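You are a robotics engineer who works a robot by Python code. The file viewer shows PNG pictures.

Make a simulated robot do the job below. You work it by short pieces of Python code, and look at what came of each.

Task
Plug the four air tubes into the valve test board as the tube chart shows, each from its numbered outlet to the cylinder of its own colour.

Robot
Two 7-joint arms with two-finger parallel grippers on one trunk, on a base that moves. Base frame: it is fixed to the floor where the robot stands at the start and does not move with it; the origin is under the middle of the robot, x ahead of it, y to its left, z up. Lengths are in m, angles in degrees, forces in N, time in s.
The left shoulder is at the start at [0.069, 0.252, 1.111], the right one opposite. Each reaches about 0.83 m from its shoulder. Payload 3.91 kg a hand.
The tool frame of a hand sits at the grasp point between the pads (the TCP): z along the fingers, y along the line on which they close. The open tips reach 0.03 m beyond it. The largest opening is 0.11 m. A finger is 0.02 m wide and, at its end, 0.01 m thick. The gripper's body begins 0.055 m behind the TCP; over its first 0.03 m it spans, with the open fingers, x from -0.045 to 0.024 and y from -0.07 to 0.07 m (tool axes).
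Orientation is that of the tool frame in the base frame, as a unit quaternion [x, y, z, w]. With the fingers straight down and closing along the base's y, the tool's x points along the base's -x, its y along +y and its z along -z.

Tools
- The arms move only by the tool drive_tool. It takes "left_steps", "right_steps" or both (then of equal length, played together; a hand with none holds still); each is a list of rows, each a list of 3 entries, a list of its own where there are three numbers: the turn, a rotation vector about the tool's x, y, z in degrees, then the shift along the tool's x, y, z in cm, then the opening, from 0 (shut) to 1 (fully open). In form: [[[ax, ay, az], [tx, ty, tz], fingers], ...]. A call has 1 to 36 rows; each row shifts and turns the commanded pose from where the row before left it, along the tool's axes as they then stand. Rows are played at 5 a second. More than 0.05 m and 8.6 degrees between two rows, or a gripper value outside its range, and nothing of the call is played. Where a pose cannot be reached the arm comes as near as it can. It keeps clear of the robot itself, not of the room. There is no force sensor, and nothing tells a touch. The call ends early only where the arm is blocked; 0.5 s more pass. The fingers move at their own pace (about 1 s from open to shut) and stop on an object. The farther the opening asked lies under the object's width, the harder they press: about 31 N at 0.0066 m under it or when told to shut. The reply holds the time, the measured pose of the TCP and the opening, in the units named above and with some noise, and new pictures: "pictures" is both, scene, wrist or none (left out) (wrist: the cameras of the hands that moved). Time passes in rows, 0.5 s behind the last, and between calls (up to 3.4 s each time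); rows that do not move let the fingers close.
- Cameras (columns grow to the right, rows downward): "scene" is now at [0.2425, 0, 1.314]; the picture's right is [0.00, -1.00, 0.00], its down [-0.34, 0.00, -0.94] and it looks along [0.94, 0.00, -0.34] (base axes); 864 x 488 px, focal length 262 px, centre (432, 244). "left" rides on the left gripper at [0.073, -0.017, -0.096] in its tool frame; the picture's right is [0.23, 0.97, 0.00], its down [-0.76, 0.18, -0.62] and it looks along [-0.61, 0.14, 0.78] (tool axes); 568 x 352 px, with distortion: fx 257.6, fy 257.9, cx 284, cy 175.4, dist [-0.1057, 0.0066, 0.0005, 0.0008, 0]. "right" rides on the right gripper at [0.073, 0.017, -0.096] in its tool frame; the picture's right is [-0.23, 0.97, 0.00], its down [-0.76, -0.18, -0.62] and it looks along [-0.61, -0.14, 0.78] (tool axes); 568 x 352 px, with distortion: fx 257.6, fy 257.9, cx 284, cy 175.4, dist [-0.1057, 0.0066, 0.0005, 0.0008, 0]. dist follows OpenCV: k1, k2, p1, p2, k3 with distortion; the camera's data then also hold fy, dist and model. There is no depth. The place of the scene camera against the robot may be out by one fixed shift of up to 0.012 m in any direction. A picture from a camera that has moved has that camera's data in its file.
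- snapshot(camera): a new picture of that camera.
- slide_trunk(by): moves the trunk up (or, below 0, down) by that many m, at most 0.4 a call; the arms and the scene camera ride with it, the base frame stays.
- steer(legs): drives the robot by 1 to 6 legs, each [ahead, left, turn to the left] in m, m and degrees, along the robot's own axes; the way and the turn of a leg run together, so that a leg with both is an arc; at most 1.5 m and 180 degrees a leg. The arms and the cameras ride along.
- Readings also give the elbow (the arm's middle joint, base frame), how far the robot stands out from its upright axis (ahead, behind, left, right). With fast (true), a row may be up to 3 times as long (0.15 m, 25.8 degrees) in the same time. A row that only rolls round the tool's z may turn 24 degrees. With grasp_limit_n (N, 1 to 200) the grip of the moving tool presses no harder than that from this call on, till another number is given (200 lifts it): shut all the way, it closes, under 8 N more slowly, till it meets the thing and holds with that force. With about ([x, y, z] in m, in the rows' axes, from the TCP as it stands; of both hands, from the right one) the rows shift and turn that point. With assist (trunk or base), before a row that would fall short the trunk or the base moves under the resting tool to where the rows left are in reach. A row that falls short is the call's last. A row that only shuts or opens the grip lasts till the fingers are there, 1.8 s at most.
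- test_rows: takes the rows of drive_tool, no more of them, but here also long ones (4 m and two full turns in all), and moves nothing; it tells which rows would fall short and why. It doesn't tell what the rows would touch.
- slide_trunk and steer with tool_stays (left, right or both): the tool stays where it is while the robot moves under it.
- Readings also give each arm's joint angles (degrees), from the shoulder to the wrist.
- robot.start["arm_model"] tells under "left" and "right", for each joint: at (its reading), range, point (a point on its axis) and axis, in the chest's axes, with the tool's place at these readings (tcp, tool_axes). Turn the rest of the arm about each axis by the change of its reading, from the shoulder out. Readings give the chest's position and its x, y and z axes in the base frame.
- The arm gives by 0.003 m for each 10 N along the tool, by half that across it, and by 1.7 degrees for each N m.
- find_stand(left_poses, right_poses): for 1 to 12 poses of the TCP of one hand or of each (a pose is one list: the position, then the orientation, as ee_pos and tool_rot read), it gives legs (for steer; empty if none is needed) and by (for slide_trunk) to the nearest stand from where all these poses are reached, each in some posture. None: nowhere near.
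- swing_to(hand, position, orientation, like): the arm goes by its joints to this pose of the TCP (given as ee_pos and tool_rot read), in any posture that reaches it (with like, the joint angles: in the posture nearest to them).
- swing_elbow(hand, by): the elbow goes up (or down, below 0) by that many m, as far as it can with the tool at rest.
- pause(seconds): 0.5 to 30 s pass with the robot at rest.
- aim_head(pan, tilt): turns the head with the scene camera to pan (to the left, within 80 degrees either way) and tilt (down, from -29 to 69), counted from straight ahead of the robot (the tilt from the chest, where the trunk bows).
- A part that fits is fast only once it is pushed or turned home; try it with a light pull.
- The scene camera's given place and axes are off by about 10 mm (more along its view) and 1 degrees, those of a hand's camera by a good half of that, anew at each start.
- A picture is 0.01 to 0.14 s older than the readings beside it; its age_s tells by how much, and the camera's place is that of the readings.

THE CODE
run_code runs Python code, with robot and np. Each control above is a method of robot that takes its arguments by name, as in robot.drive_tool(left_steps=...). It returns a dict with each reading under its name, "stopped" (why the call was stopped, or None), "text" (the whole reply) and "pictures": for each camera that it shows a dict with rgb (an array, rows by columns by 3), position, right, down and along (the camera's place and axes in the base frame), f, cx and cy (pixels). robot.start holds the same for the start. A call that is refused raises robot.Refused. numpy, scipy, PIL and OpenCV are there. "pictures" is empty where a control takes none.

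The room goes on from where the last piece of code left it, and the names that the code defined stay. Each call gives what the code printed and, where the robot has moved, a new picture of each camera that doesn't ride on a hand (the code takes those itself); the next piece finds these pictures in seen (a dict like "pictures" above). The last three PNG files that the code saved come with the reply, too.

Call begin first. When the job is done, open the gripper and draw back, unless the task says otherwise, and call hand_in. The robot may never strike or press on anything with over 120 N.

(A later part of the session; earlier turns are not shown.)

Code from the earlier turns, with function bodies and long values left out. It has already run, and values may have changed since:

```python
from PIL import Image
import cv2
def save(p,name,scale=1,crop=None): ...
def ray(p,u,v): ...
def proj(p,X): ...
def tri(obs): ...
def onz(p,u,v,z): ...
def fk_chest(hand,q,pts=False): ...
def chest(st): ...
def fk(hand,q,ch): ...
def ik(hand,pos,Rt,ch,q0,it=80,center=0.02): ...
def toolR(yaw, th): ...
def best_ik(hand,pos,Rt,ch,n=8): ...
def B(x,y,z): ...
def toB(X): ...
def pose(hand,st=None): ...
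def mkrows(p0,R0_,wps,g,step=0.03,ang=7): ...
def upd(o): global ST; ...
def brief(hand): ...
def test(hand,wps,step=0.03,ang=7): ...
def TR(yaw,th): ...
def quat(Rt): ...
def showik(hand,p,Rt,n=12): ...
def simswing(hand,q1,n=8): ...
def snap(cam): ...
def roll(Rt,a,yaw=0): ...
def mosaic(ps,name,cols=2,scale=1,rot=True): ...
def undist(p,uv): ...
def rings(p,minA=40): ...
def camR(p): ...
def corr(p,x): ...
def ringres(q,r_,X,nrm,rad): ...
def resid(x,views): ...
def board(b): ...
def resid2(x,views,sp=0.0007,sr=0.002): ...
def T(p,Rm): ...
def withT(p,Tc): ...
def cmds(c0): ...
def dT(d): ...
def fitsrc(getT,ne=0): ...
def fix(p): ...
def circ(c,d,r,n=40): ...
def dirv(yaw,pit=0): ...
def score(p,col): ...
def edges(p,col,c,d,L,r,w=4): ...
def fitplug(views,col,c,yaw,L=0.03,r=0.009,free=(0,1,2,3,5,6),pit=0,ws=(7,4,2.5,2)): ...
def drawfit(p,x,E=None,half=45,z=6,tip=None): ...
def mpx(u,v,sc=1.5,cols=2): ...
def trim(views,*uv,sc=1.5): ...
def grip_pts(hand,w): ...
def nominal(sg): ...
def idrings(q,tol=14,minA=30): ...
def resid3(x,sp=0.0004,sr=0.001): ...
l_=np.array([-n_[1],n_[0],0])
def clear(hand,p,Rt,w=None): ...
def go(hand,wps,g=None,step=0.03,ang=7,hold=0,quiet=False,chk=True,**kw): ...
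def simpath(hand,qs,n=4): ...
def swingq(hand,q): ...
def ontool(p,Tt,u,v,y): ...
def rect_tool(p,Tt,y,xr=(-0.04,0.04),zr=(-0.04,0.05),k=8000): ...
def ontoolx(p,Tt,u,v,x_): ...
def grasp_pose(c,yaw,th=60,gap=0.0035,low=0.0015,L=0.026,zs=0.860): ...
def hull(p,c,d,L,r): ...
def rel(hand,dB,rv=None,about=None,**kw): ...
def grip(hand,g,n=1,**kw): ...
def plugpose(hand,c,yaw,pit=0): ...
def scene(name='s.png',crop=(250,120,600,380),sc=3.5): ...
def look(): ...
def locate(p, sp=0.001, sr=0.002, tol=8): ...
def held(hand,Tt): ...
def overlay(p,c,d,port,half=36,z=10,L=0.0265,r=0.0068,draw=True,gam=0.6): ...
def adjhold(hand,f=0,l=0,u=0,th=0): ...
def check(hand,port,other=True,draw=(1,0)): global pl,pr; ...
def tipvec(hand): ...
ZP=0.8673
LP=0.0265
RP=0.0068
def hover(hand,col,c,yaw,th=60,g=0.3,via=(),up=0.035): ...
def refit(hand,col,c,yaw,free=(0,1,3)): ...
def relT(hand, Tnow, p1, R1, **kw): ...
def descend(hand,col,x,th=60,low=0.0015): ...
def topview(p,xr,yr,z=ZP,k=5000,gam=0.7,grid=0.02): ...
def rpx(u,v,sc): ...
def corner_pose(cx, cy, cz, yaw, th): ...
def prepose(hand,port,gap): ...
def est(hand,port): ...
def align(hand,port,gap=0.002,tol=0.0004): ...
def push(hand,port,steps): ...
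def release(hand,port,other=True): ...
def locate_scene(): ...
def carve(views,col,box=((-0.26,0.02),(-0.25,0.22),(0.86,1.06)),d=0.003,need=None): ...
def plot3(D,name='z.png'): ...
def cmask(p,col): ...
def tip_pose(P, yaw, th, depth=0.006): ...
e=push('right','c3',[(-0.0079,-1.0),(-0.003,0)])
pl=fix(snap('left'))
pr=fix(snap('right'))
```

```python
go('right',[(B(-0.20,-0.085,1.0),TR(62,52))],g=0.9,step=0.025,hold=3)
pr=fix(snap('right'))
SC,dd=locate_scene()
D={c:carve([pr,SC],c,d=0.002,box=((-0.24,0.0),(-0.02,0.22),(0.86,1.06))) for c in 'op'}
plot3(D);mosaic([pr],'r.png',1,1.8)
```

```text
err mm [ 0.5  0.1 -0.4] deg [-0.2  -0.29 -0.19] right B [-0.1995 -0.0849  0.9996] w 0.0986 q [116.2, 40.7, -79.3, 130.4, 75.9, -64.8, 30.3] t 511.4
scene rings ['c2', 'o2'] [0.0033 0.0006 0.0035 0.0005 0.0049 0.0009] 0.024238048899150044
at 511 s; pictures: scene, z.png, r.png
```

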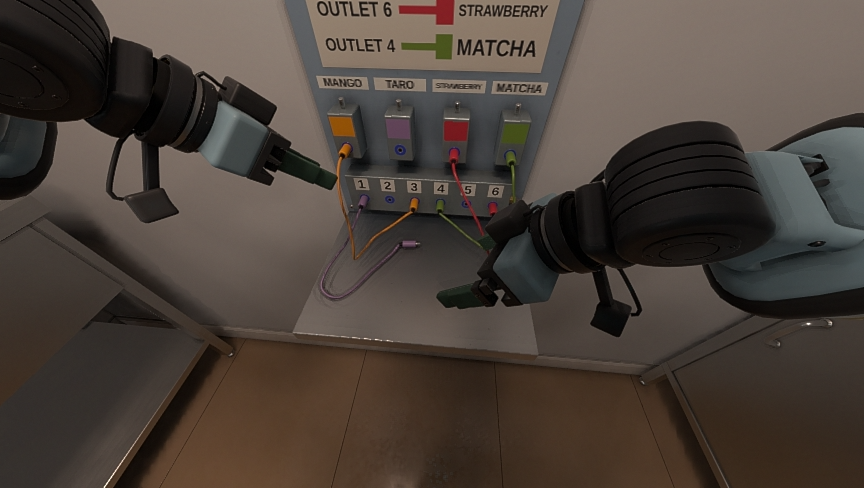

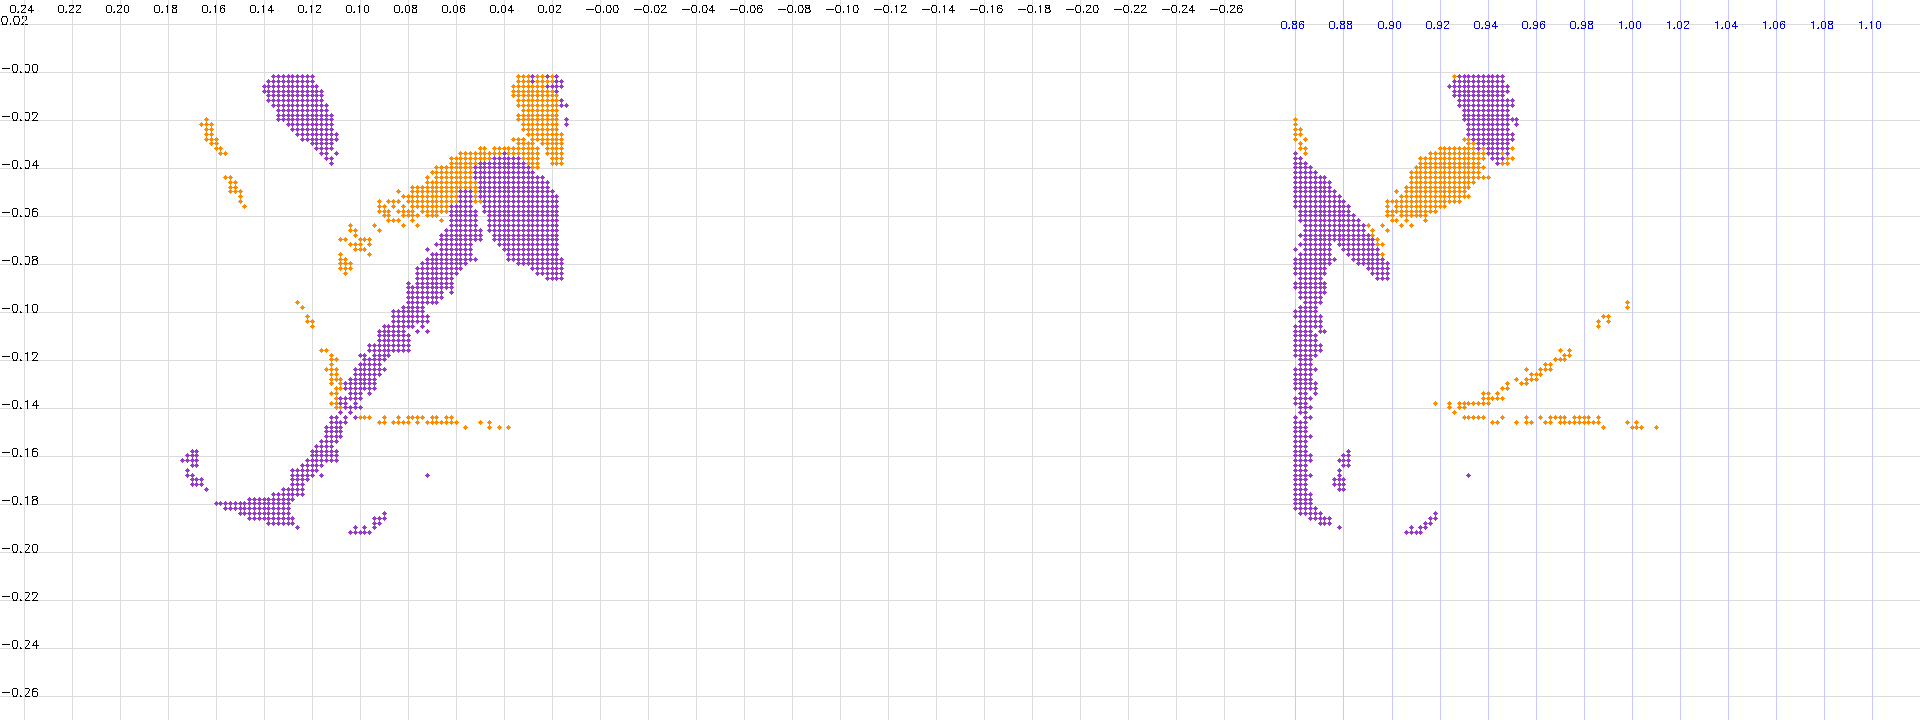

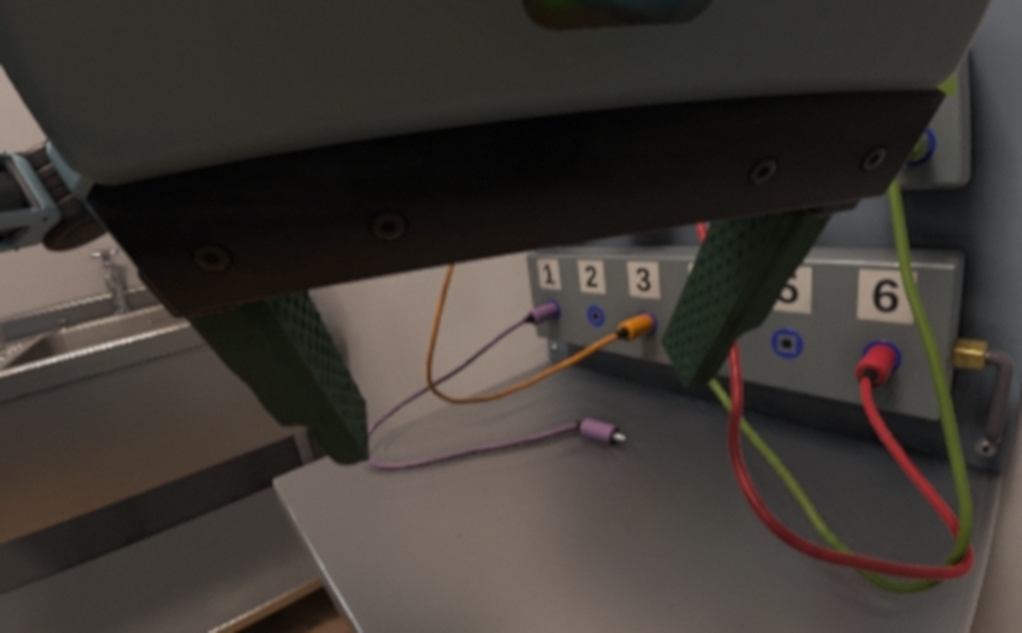

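```python
go('right',[(B(-0.225,-0.13,1.04),TR(60,55)),(B(-0.235,-0.20,1.03),TR(68,50))],g=0.9,step=0.025,hold=1)
P1=B(-0.074,0.060,0.866)
tp=tip_pose(P1,8,58,0.0);tp=(tp[0]+[0,0,0.8612-(tp[0]+tp[1]@[0.01,0,0.03])[2]],tp[1]);print(toB(tp[0]),clear('left',*tp))
go('left',[(B(-0.19,0.10,1.09),TR(-20,55)),(B(-0.17,0.02,1.06),TR(5,58)),(B(-0.125,0.02,0.96),TR(8,58)),(tp[0]+[0,0,0.018]-0.012*l_,tp[1]),(tp[0]+[0,0,0.014],tp[1])],g=0.16,step=0.02,hold=3)
pl=fix(snap('left'));pr=fix(snap('right'));mosaic([pl,pr],'l.png',2,1.6)
Image.fromarray(topview(pl,(-0.13,-0.02),(-0.01,0.13),z=0.865,k=7000,grid=0.01)).save('t.png')
```

```text
err mm [ 2.  -1.6  2.7] deg [-0.31  0.06  0.1 ] right B [-0.233  -0.2016  1.0327] w 0.0986 q [113.5, 66.3, -69.1, 137.5, 98.0, -62.6, 3.6] t 513.2
[-0.0897  0.0578  0.8919] (62, 1)
 err mm [1.2 0.9 0.8] deg [-0.02  0.09 -0.17] left B [-0.0886  0.0587  0.9067] w 0.0177 q [120.4, 29.4, -98.4, 113.2, 55.9, -84.9, 96.0] t 517.9
at 518 s; pictures: scene, l.png, t.png
```

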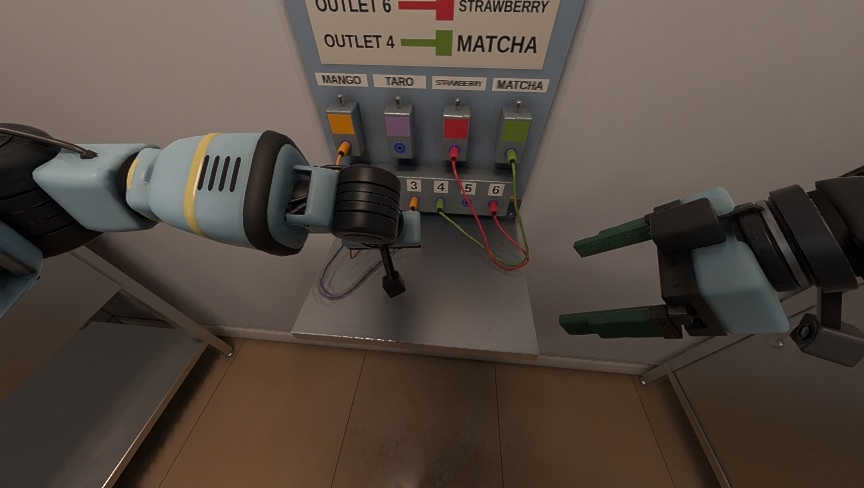

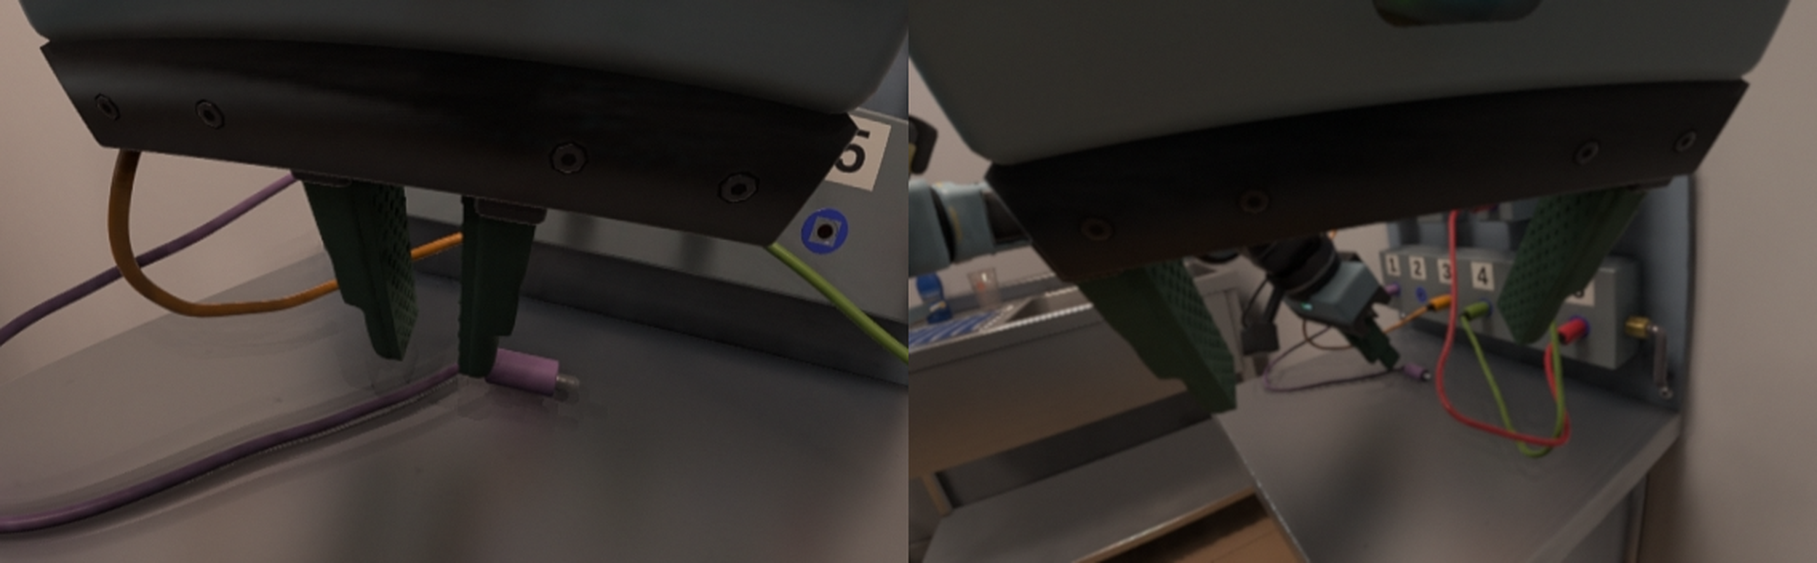

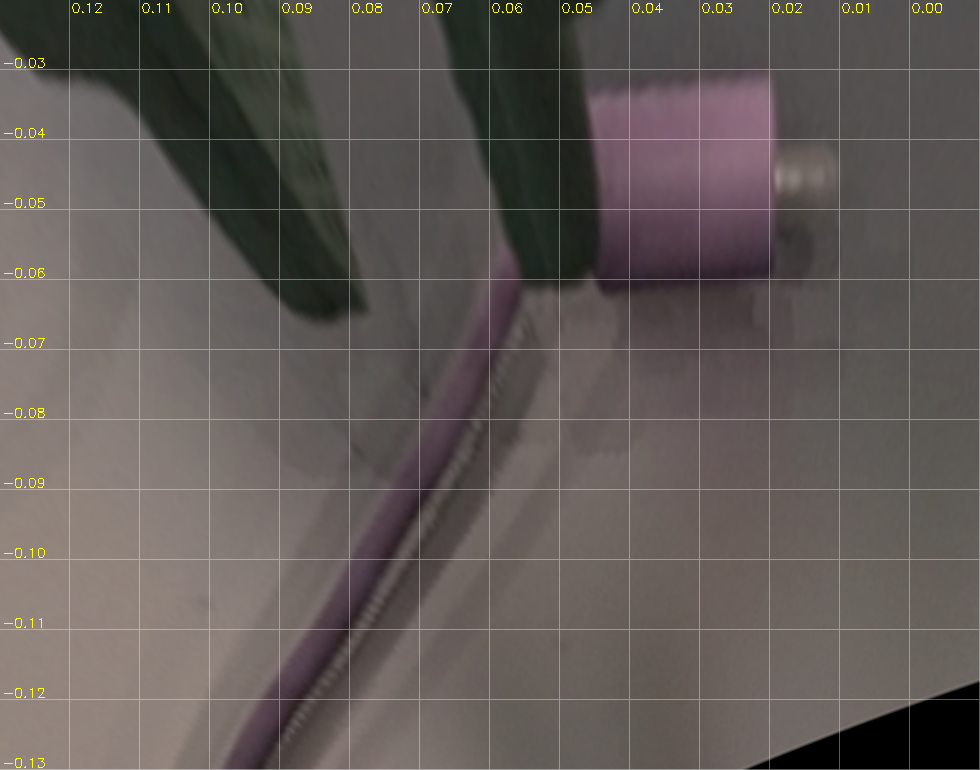

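```python
P1=B(-0.072,0.0655,0.866)
tp=tip_pose(P1,7,58,0.0);tp=(tp[0]+[0,0,0.8610-(tp[0]+tp[1]@[0.01,0,0.03])[2]],tp[1]);print(toB(tp[0]),clear('left',*tp))
go('left',[(tp[0]+[0,0,0.008],tp[1]),(tp[0]+[0,0,0.002],tp[1])],g=0.14,step=0.005,hold=2)
p=fix(snap('left'));relT('left',p['T'],*tp,step=0.003,hold=2)
pl=fix(snap('left'));pr=fix(snap('right'));mosaic([pl,pr],'l.png',2,1.6)
Image.fromarray(pl['rgb'][::-1,::-1]).crop((200,150,370,280)).resize((1190,910),Image.LANCZOS).save('t.png')
print(toB(pl['T'][:3,3]+pl['T'][:3,:3]@[0.01,0,0.03]))
```

```text
[-0.0878  0.0636  0.8917] (61, 1)
 err mm [-1.5 -1.3  1.3] deg [0.1 0.  0.5] left B [-0.0893  0.0623  0.895 ] w 0.0155 q [119.2, 30.1, -99.1, 113.4, 54.2, -83.8, 95.7] t 519.2
 err mm [ 0.7  0.9 -1.2] deg [0.09 0.13 0.03] left B [-0.0874  0.0645  0.8901] w 0.0155 q [118.8, 30.4, -99.4, 113.4, 53.6, -83.2, 95.2] t 520.1
[-0.0801  0.065   0.8601]
at 520 s; pictures: scene, l.png, t.png
```

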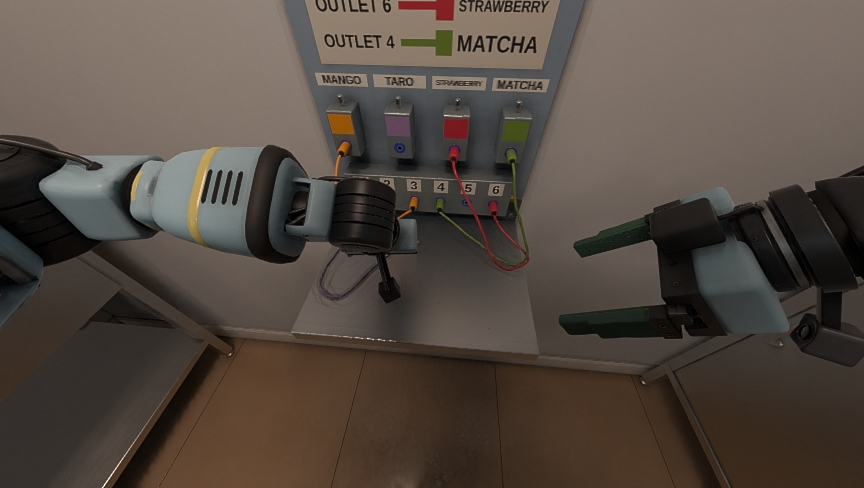

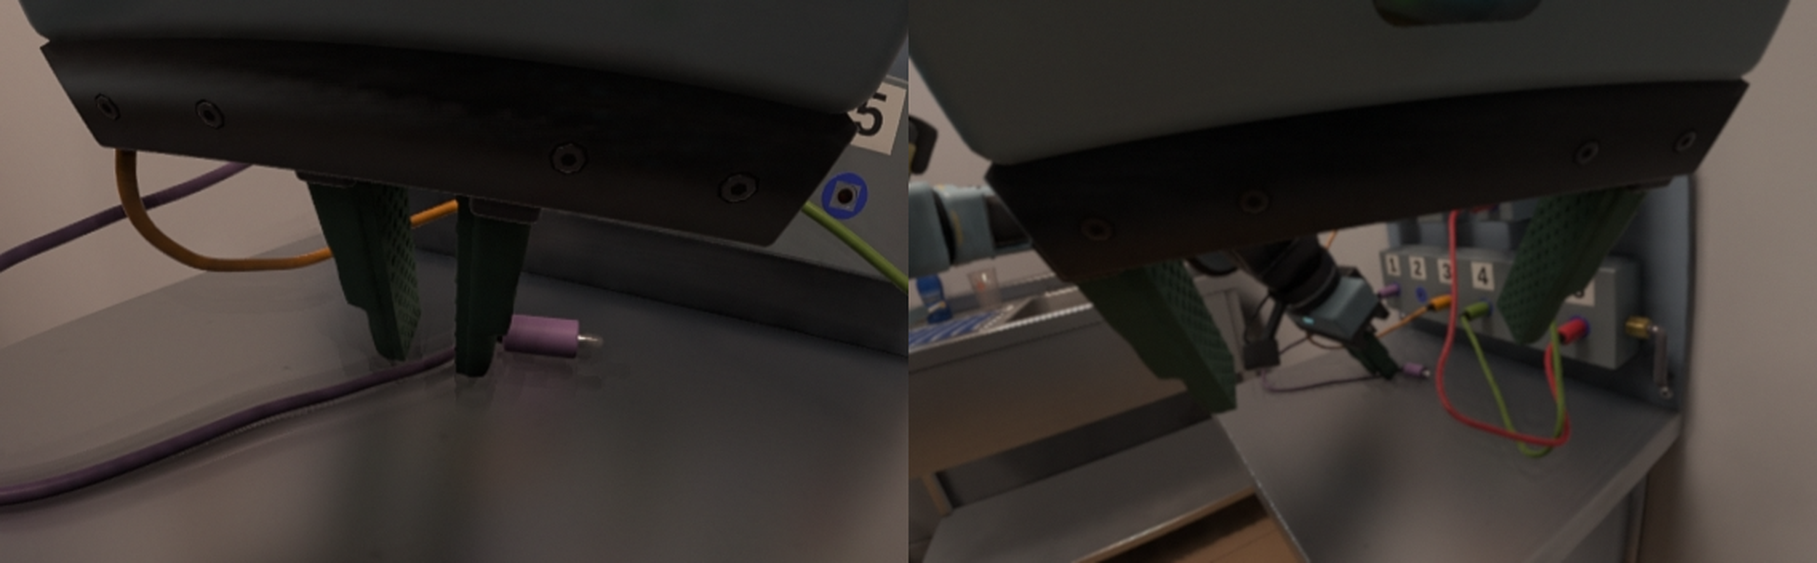

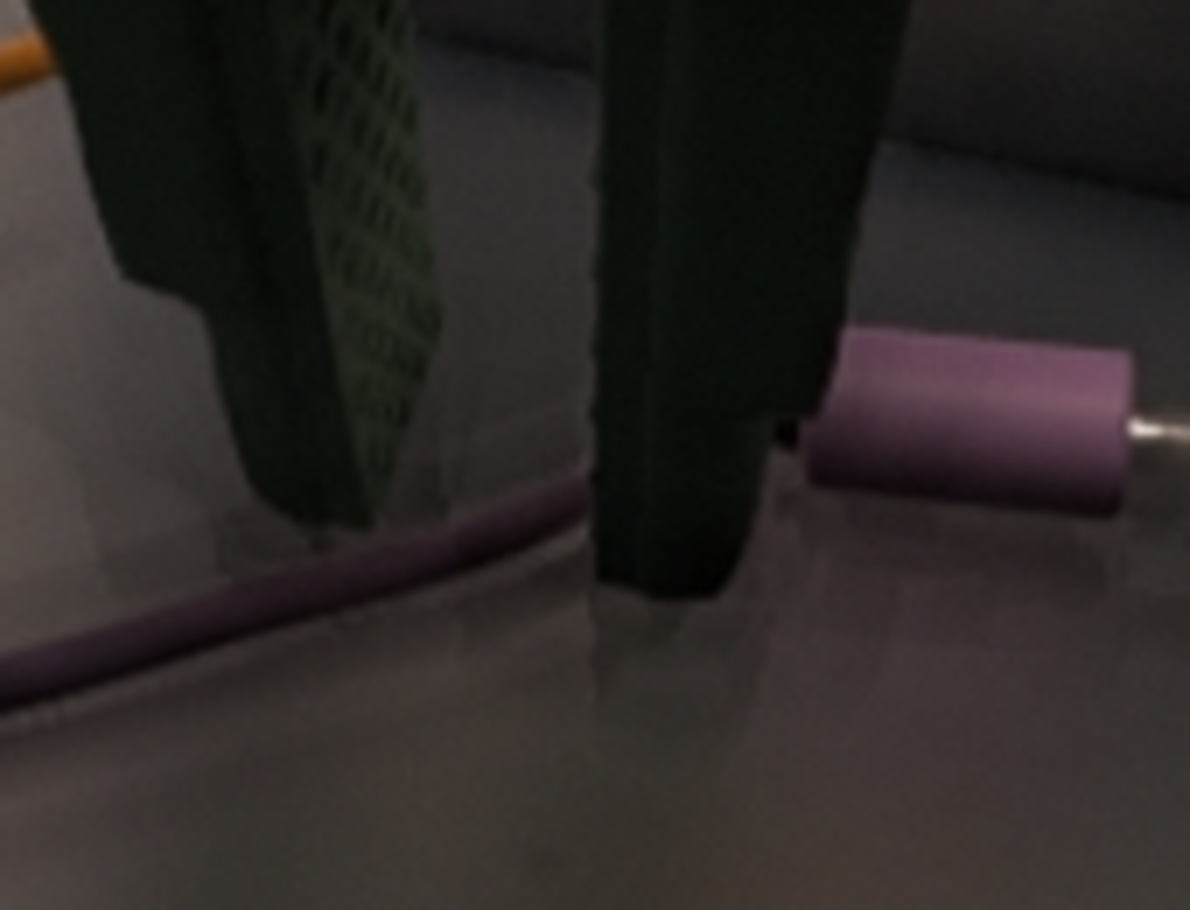

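```python
rel('left',[0,0,0.0008],hold=1,quiet=True)
grip('left',0.07,2);grip('left',0.018,2)
pl=fix(snap('left'));pr=fix(snap('right'));mosaic([pl,pr],'l.png',2,1.6)
Image.fromarray((255*(pl['rgb'][::-1,::-1]/255.)**0.7).astype(np.uint8)).crop((200,150,400,280)).resize((1200,780),Image.LANCZOS).save('t.png')
```

```text
left B [-0.087   0.0649  0.892 ] w 0.0074 q [118.8, 30.5, -99.3, 113.4, 53.7, -83.2, 95.1] t 521.6
left B [-0.0869  0.0648  0.8921] w 0.003 q [118.9, 30.5, -99.3, 113.4, 53.7, -83.2, 95.1] t 522.4
at 523 s; pictures: scene, l.png, t.png
```

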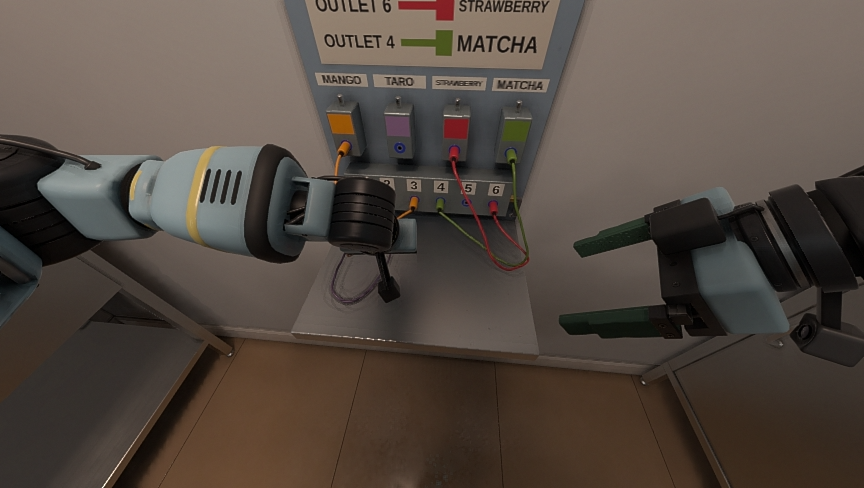

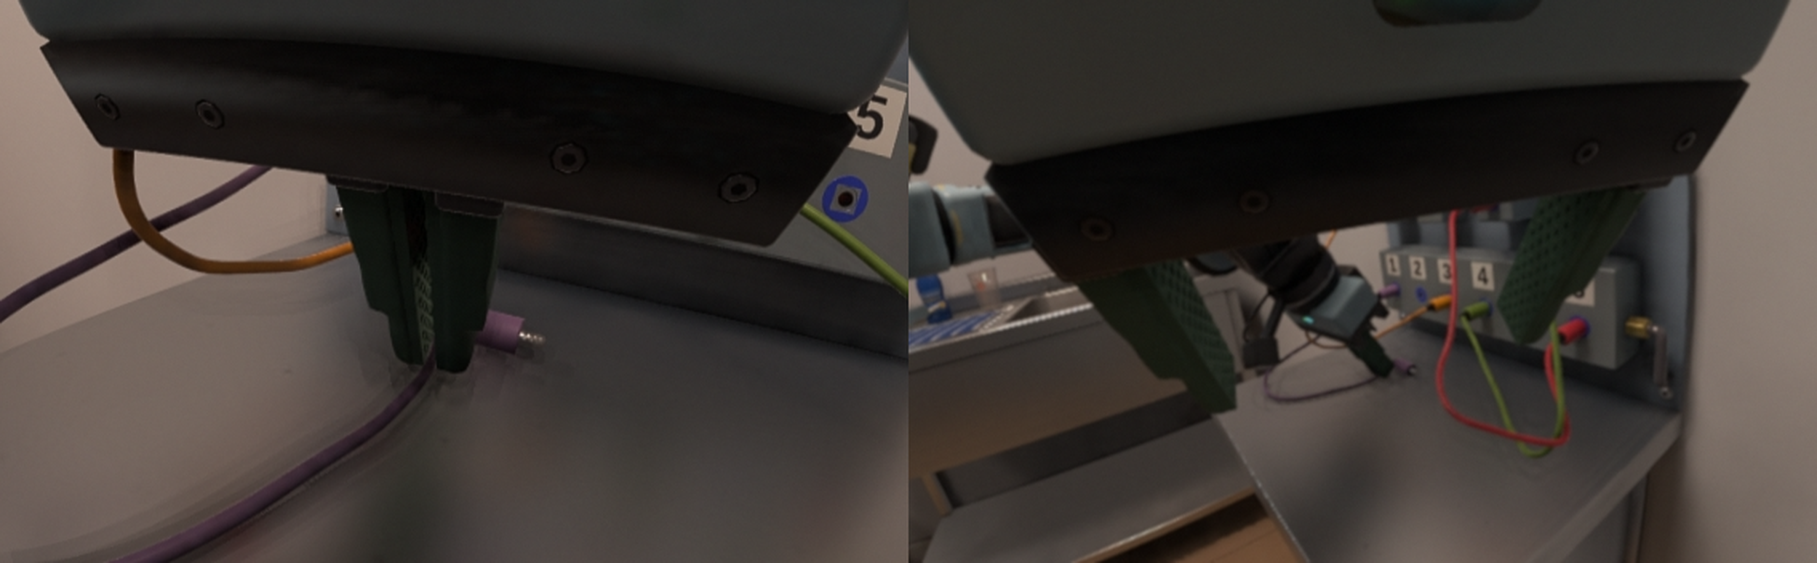

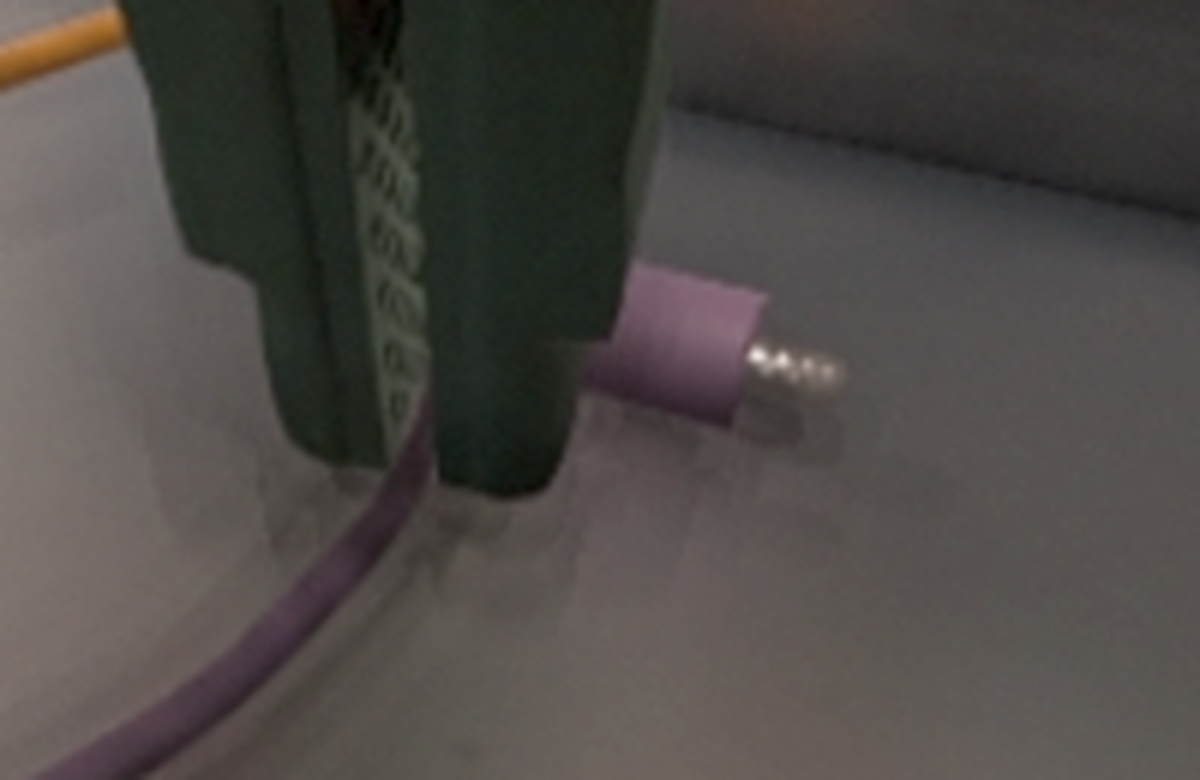

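```python
p0,R0=pose('left');q=toB(p0)
go('left',[(B(-0.100,0.050,q[2]+0.008),TR(5,58)),(B(-0.130,0.020,q[2]+0.025),TR(0,60)),(B(-0.135,0.012,q[2]+0.06),TR(0,60))],step=0.008,hold=4)
pl=fix(snap('left'));pr=fix(snap('right'));mosaic([pl,pr],'l.png',2,1.6)
```

```text
err mm [-1.2  0.  -1.8] deg [ 0.07 -0.23  0.07] left B [-0.1362  0.012   0.9503] w 0.003 q [123.3, 24.7, -93.2, 118.9, 62.4, -89.5, 95.5] t 526.2
at 526 s; pictures: scene, l.png
```

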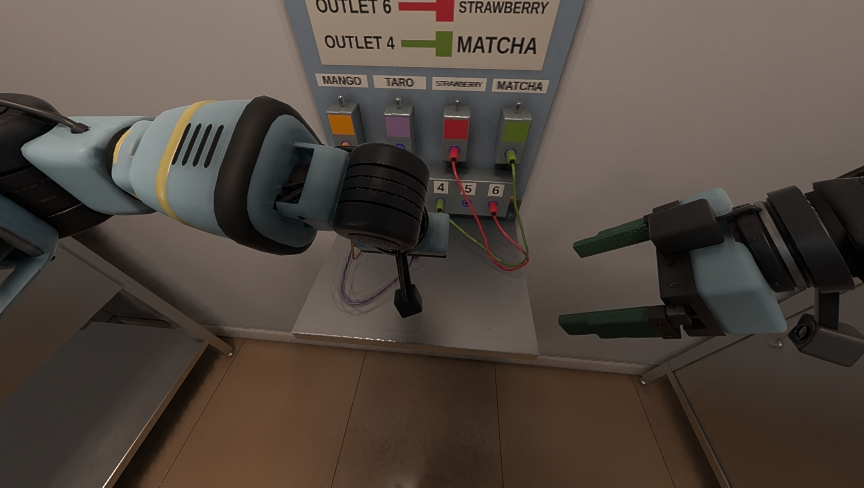

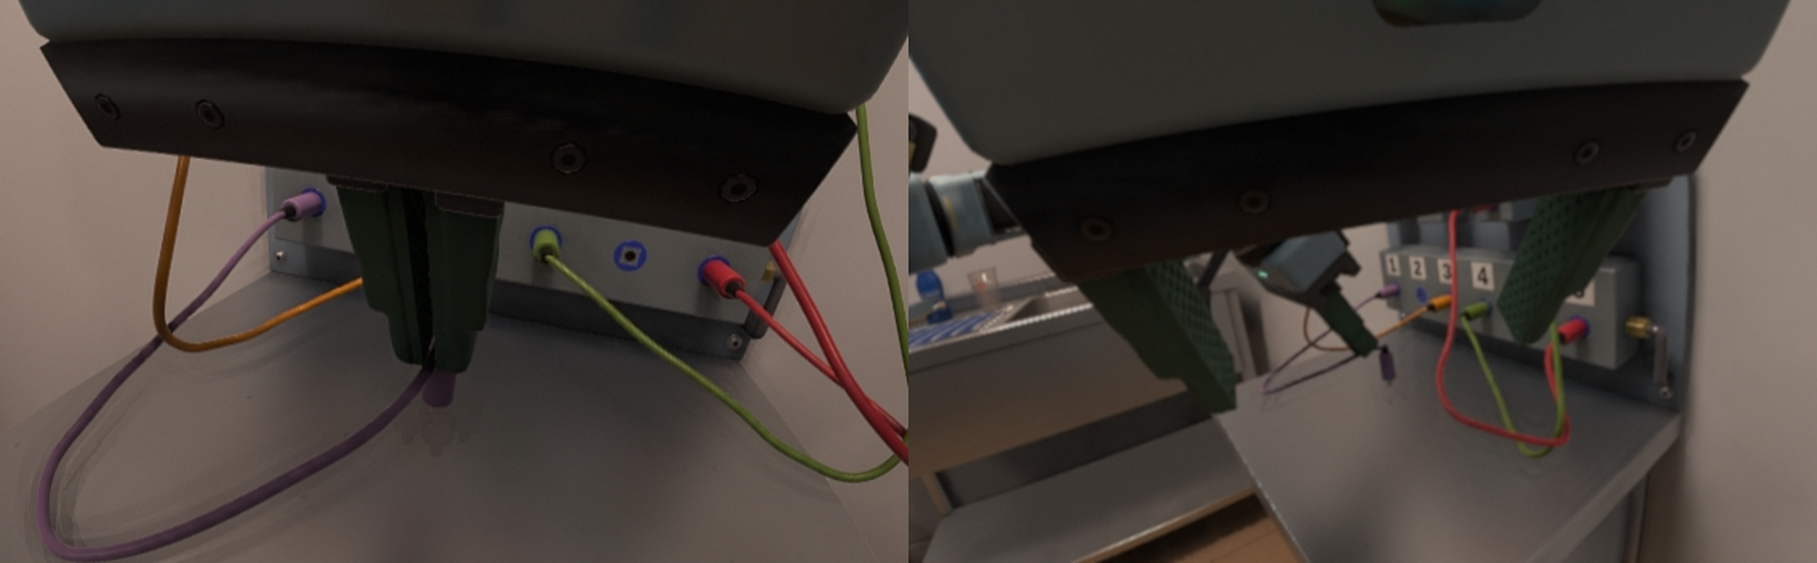

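```python
Rr=TR(0,60)
go('left',[(B(-0.125,0.005,0.950),Rr)],step=0.006,hold=4,quiet=True)
go('left',[(B(x_,0.005,z_),Rr) for x_,z_ in [(-0.128,0.936),(-0.138,0.928),(-0.150,0.918),(-0.162,0.906),(-0.172,0.8945)]],step=0.006,hold=3)
pl=fix(snap('left'));pr=fix(snap('right'));mosaic([pl,pr],'l.png',2,1.6)
Image.fromarray((255*(pr['rgb'][::-1,::-1]/255.)**0.7).astype(np.uint8)).crop((200,170,400,290)).resize((1200,720),Image.LANCZOS).save('t.png')
```

```text
err mm [ 0.7 -0.4  0.7] deg [-0.12  0.21  0.04] left B [-0.1713  0.0046  0.8952] w 0.003 q [118.2, 23.0, -98.7, 123.5, 55.2, -89.4, 103.5] t 531.4
at 531 s; pictures: scene, l.png, t.png
```

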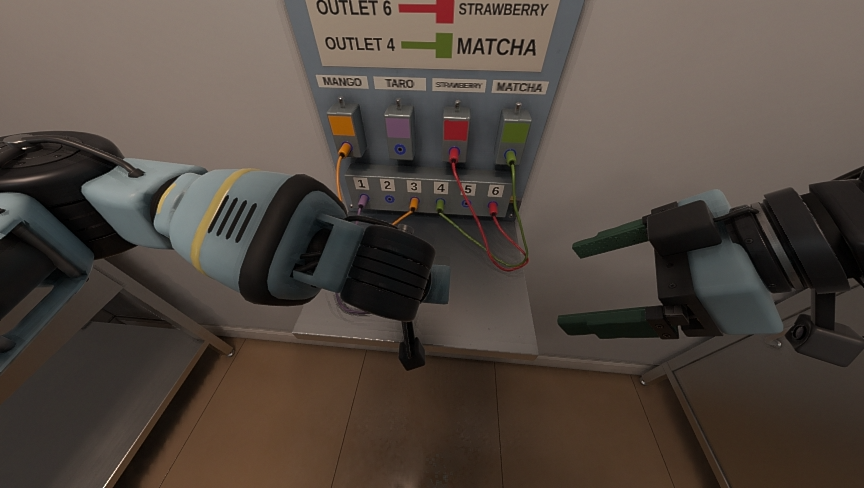

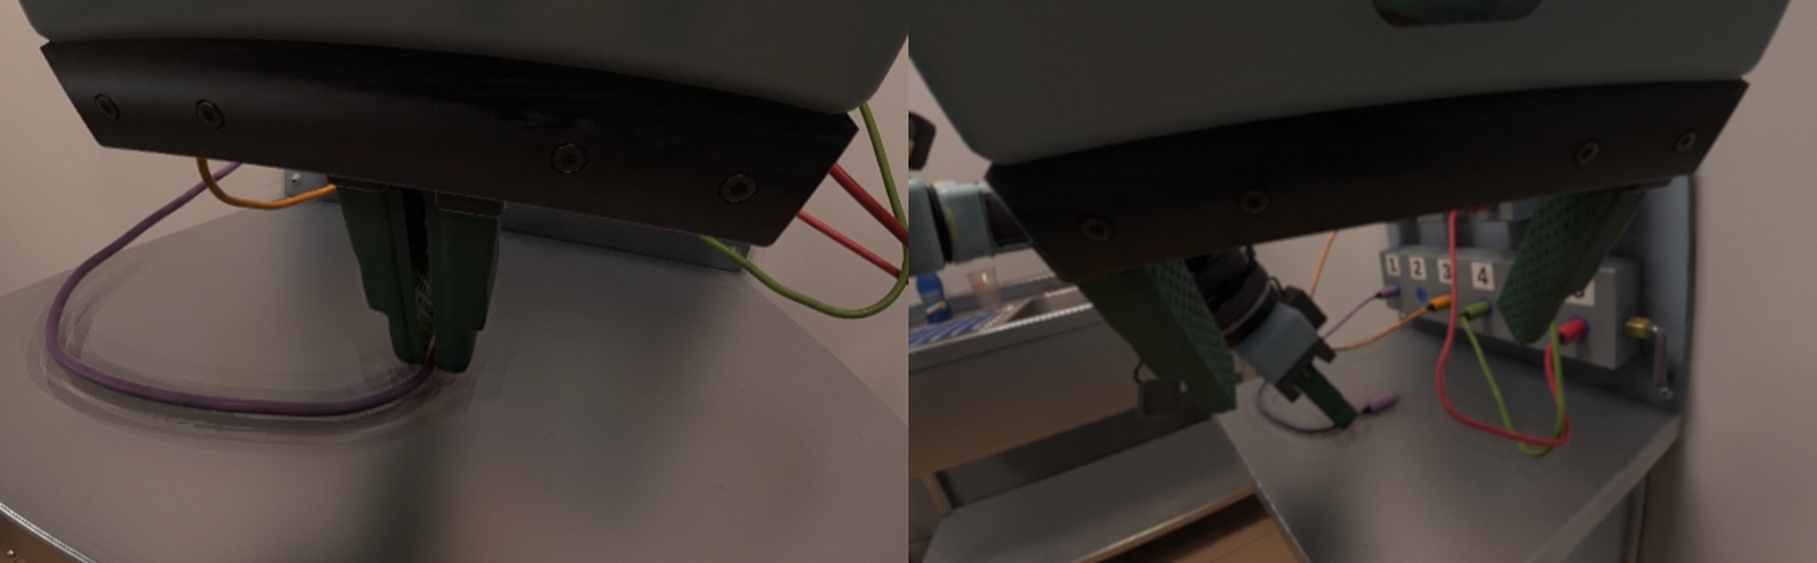

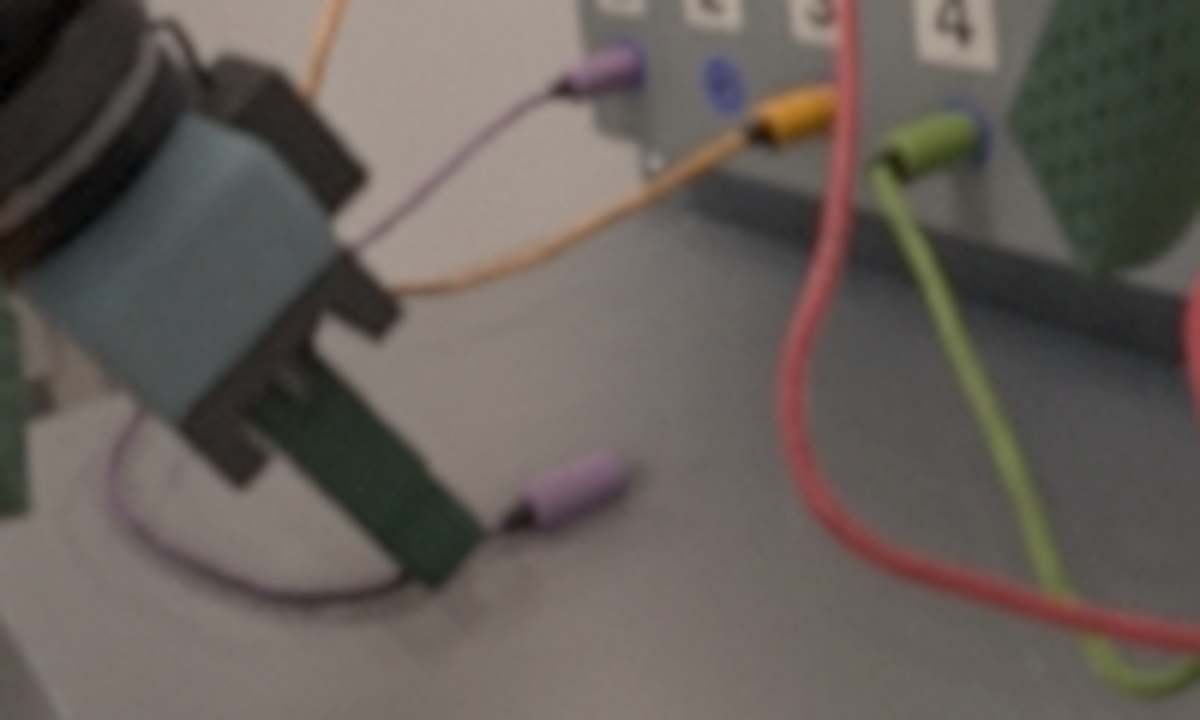

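```python
def findplug(p,col,c0,yaw0,rad=0.07,yaws=(-40,-20,0,20,40)):
    m=cmask(p,col).astype(np.uint8);m=cv2.morphologyEx(m,cv2.MORPH_CLOSE,np.ones((3,3),np.uint8));dt=cv2.distanceTransform(m,cv2.DIST_L2,5)
    vv,uu=np.nonzero(dt>3.5);best=None;pts=[]
    for u,v in zip(uu,vv):
        P=onz(p,u,v,ZP);d=np.linalg.norm(P-p['position'])
        if np.linalg.norm(P-c0)<rad and dt[v,u]*d/257>0.0040: pts.append(P)
    if not pts: return None
    c=np.mean(pts,0);out=[]
    for dy in yaws:
        x,res,E=fitplug([p],col,c,yaw0+dy,LP,RP,free=(0,1,3))
        if len(E[0])>10:
            eq=hull(p,x[:3],dirv(x[3],0),LP,RP)[1];r_=np.abs((E[0]@eq[:,:2].T+eq[:,2]).max(1));out.append(((r_<0.7).sum(),x))
    if not out: return np.r_[c,yaw0,0,LP,RP]
    n,x=max(out,key=lambda t:t[0]);x[3]=(x[3]-yaw0+90)%180-90+yaw0;print('found',toB(x[:3]),round(x[3],1),n);return x
rel('left',[0,0,-0.0015],hold=1,quiet=True)
grip('left',0.08,2)
a=fix(snap('left'));ar=fix(snap('right'))
grip('left',0.24,2)
pl=fix(snap('left'));pr=fix(snap('right'));mosaic([a,ar,pl,pr],'l.png',2,1.5)
x=findplug(pl,'p',B(-0.118,0.005,ZP),0)
```

```text
left B [-0.1727  0.0058  0.8953] w 0.0059 q [118.0, 22.9, -98.8, 123.6, 54.6, -89.5, 103.6] t 533.9
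left B [-0.1727  0.0058  0.8953] w 0.0267 q [118.0, 22.9, -98.8, 123.6, 54.6, -89.5, 103.6] t 534.8
found [-0.1364  0.0079  0.8673] 49.6 49
at 535 s; pictures: scene, l.png
```

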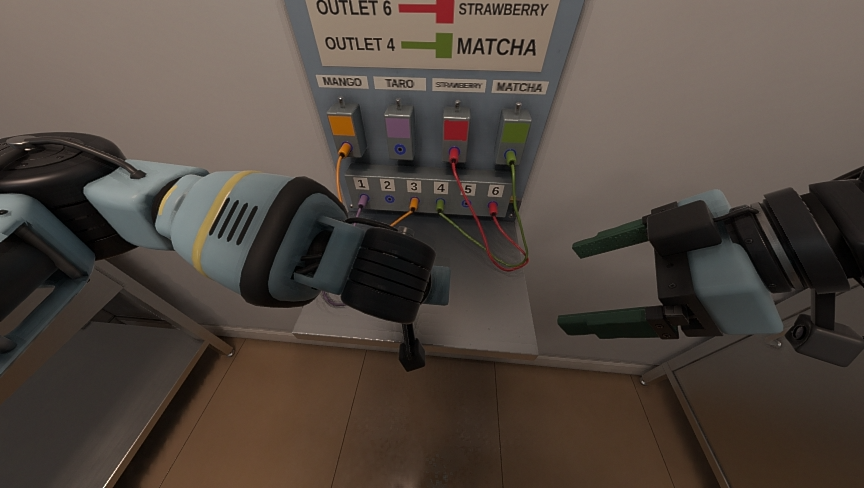

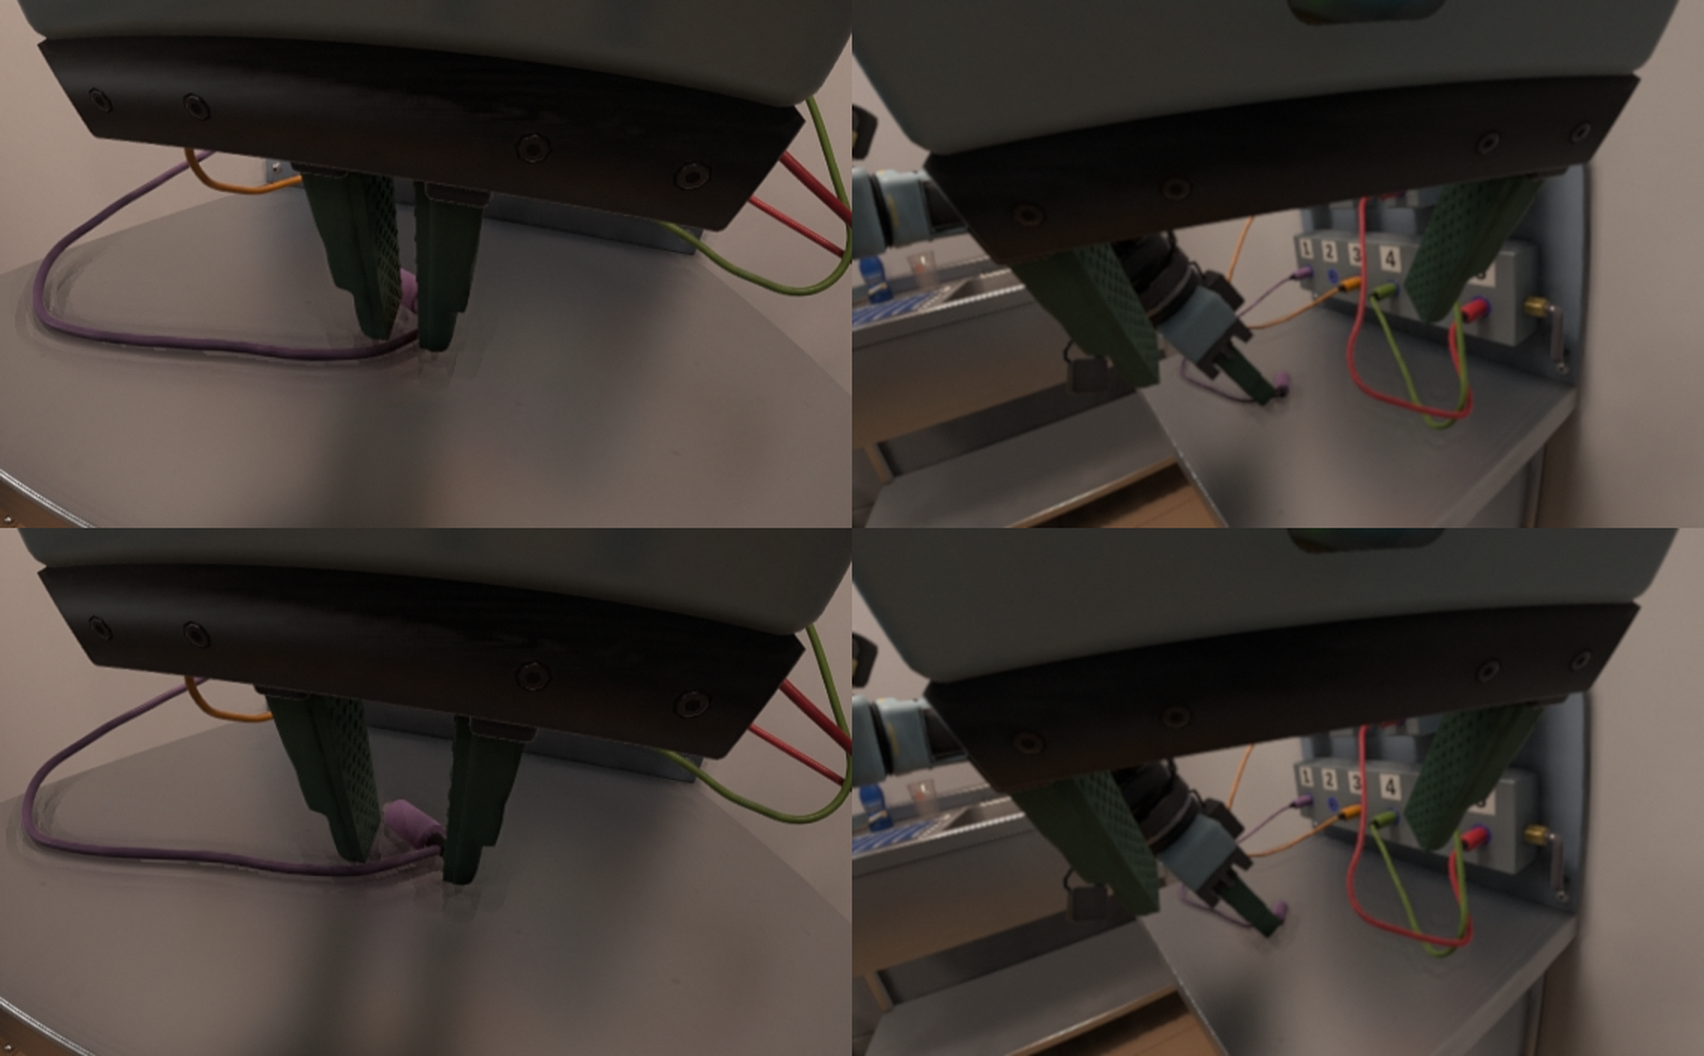

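```python
rel('left',[0.003,0,0.03],step=0.01,hold=2)
pl=fix(snap('left'));x=findplug(pl,'p',x[:3],x[3])
robot.pause(seconds=1.0)
pl=fix(snap('left'));x=findplug(pl,'p',x[:3],x[3])
pr=fix(snap('right'));mosaic([pl,pr],'l.png',2,1.6)
Image.fromarray(topview(pl,(-0.22,-0.04),(-0.1,0.2),k=4000)).save('t.png')
```

```text
err mm [ 2.4 -1.9 -1.4] deg [0. 0. 0.] left B [-0.1674  0.0038  0.9239] w 0.0267 q [120.4, 23.2, -95.5, 123.7, 58.8, -91.2, 101.9] t 536.1
found [-0.1335  0.0068  0.8673] 48.6 58
found [-0.1333  0.0068  0.8673] 48.4 57
at 537 s; pictures: scene, l.png, t.png
```

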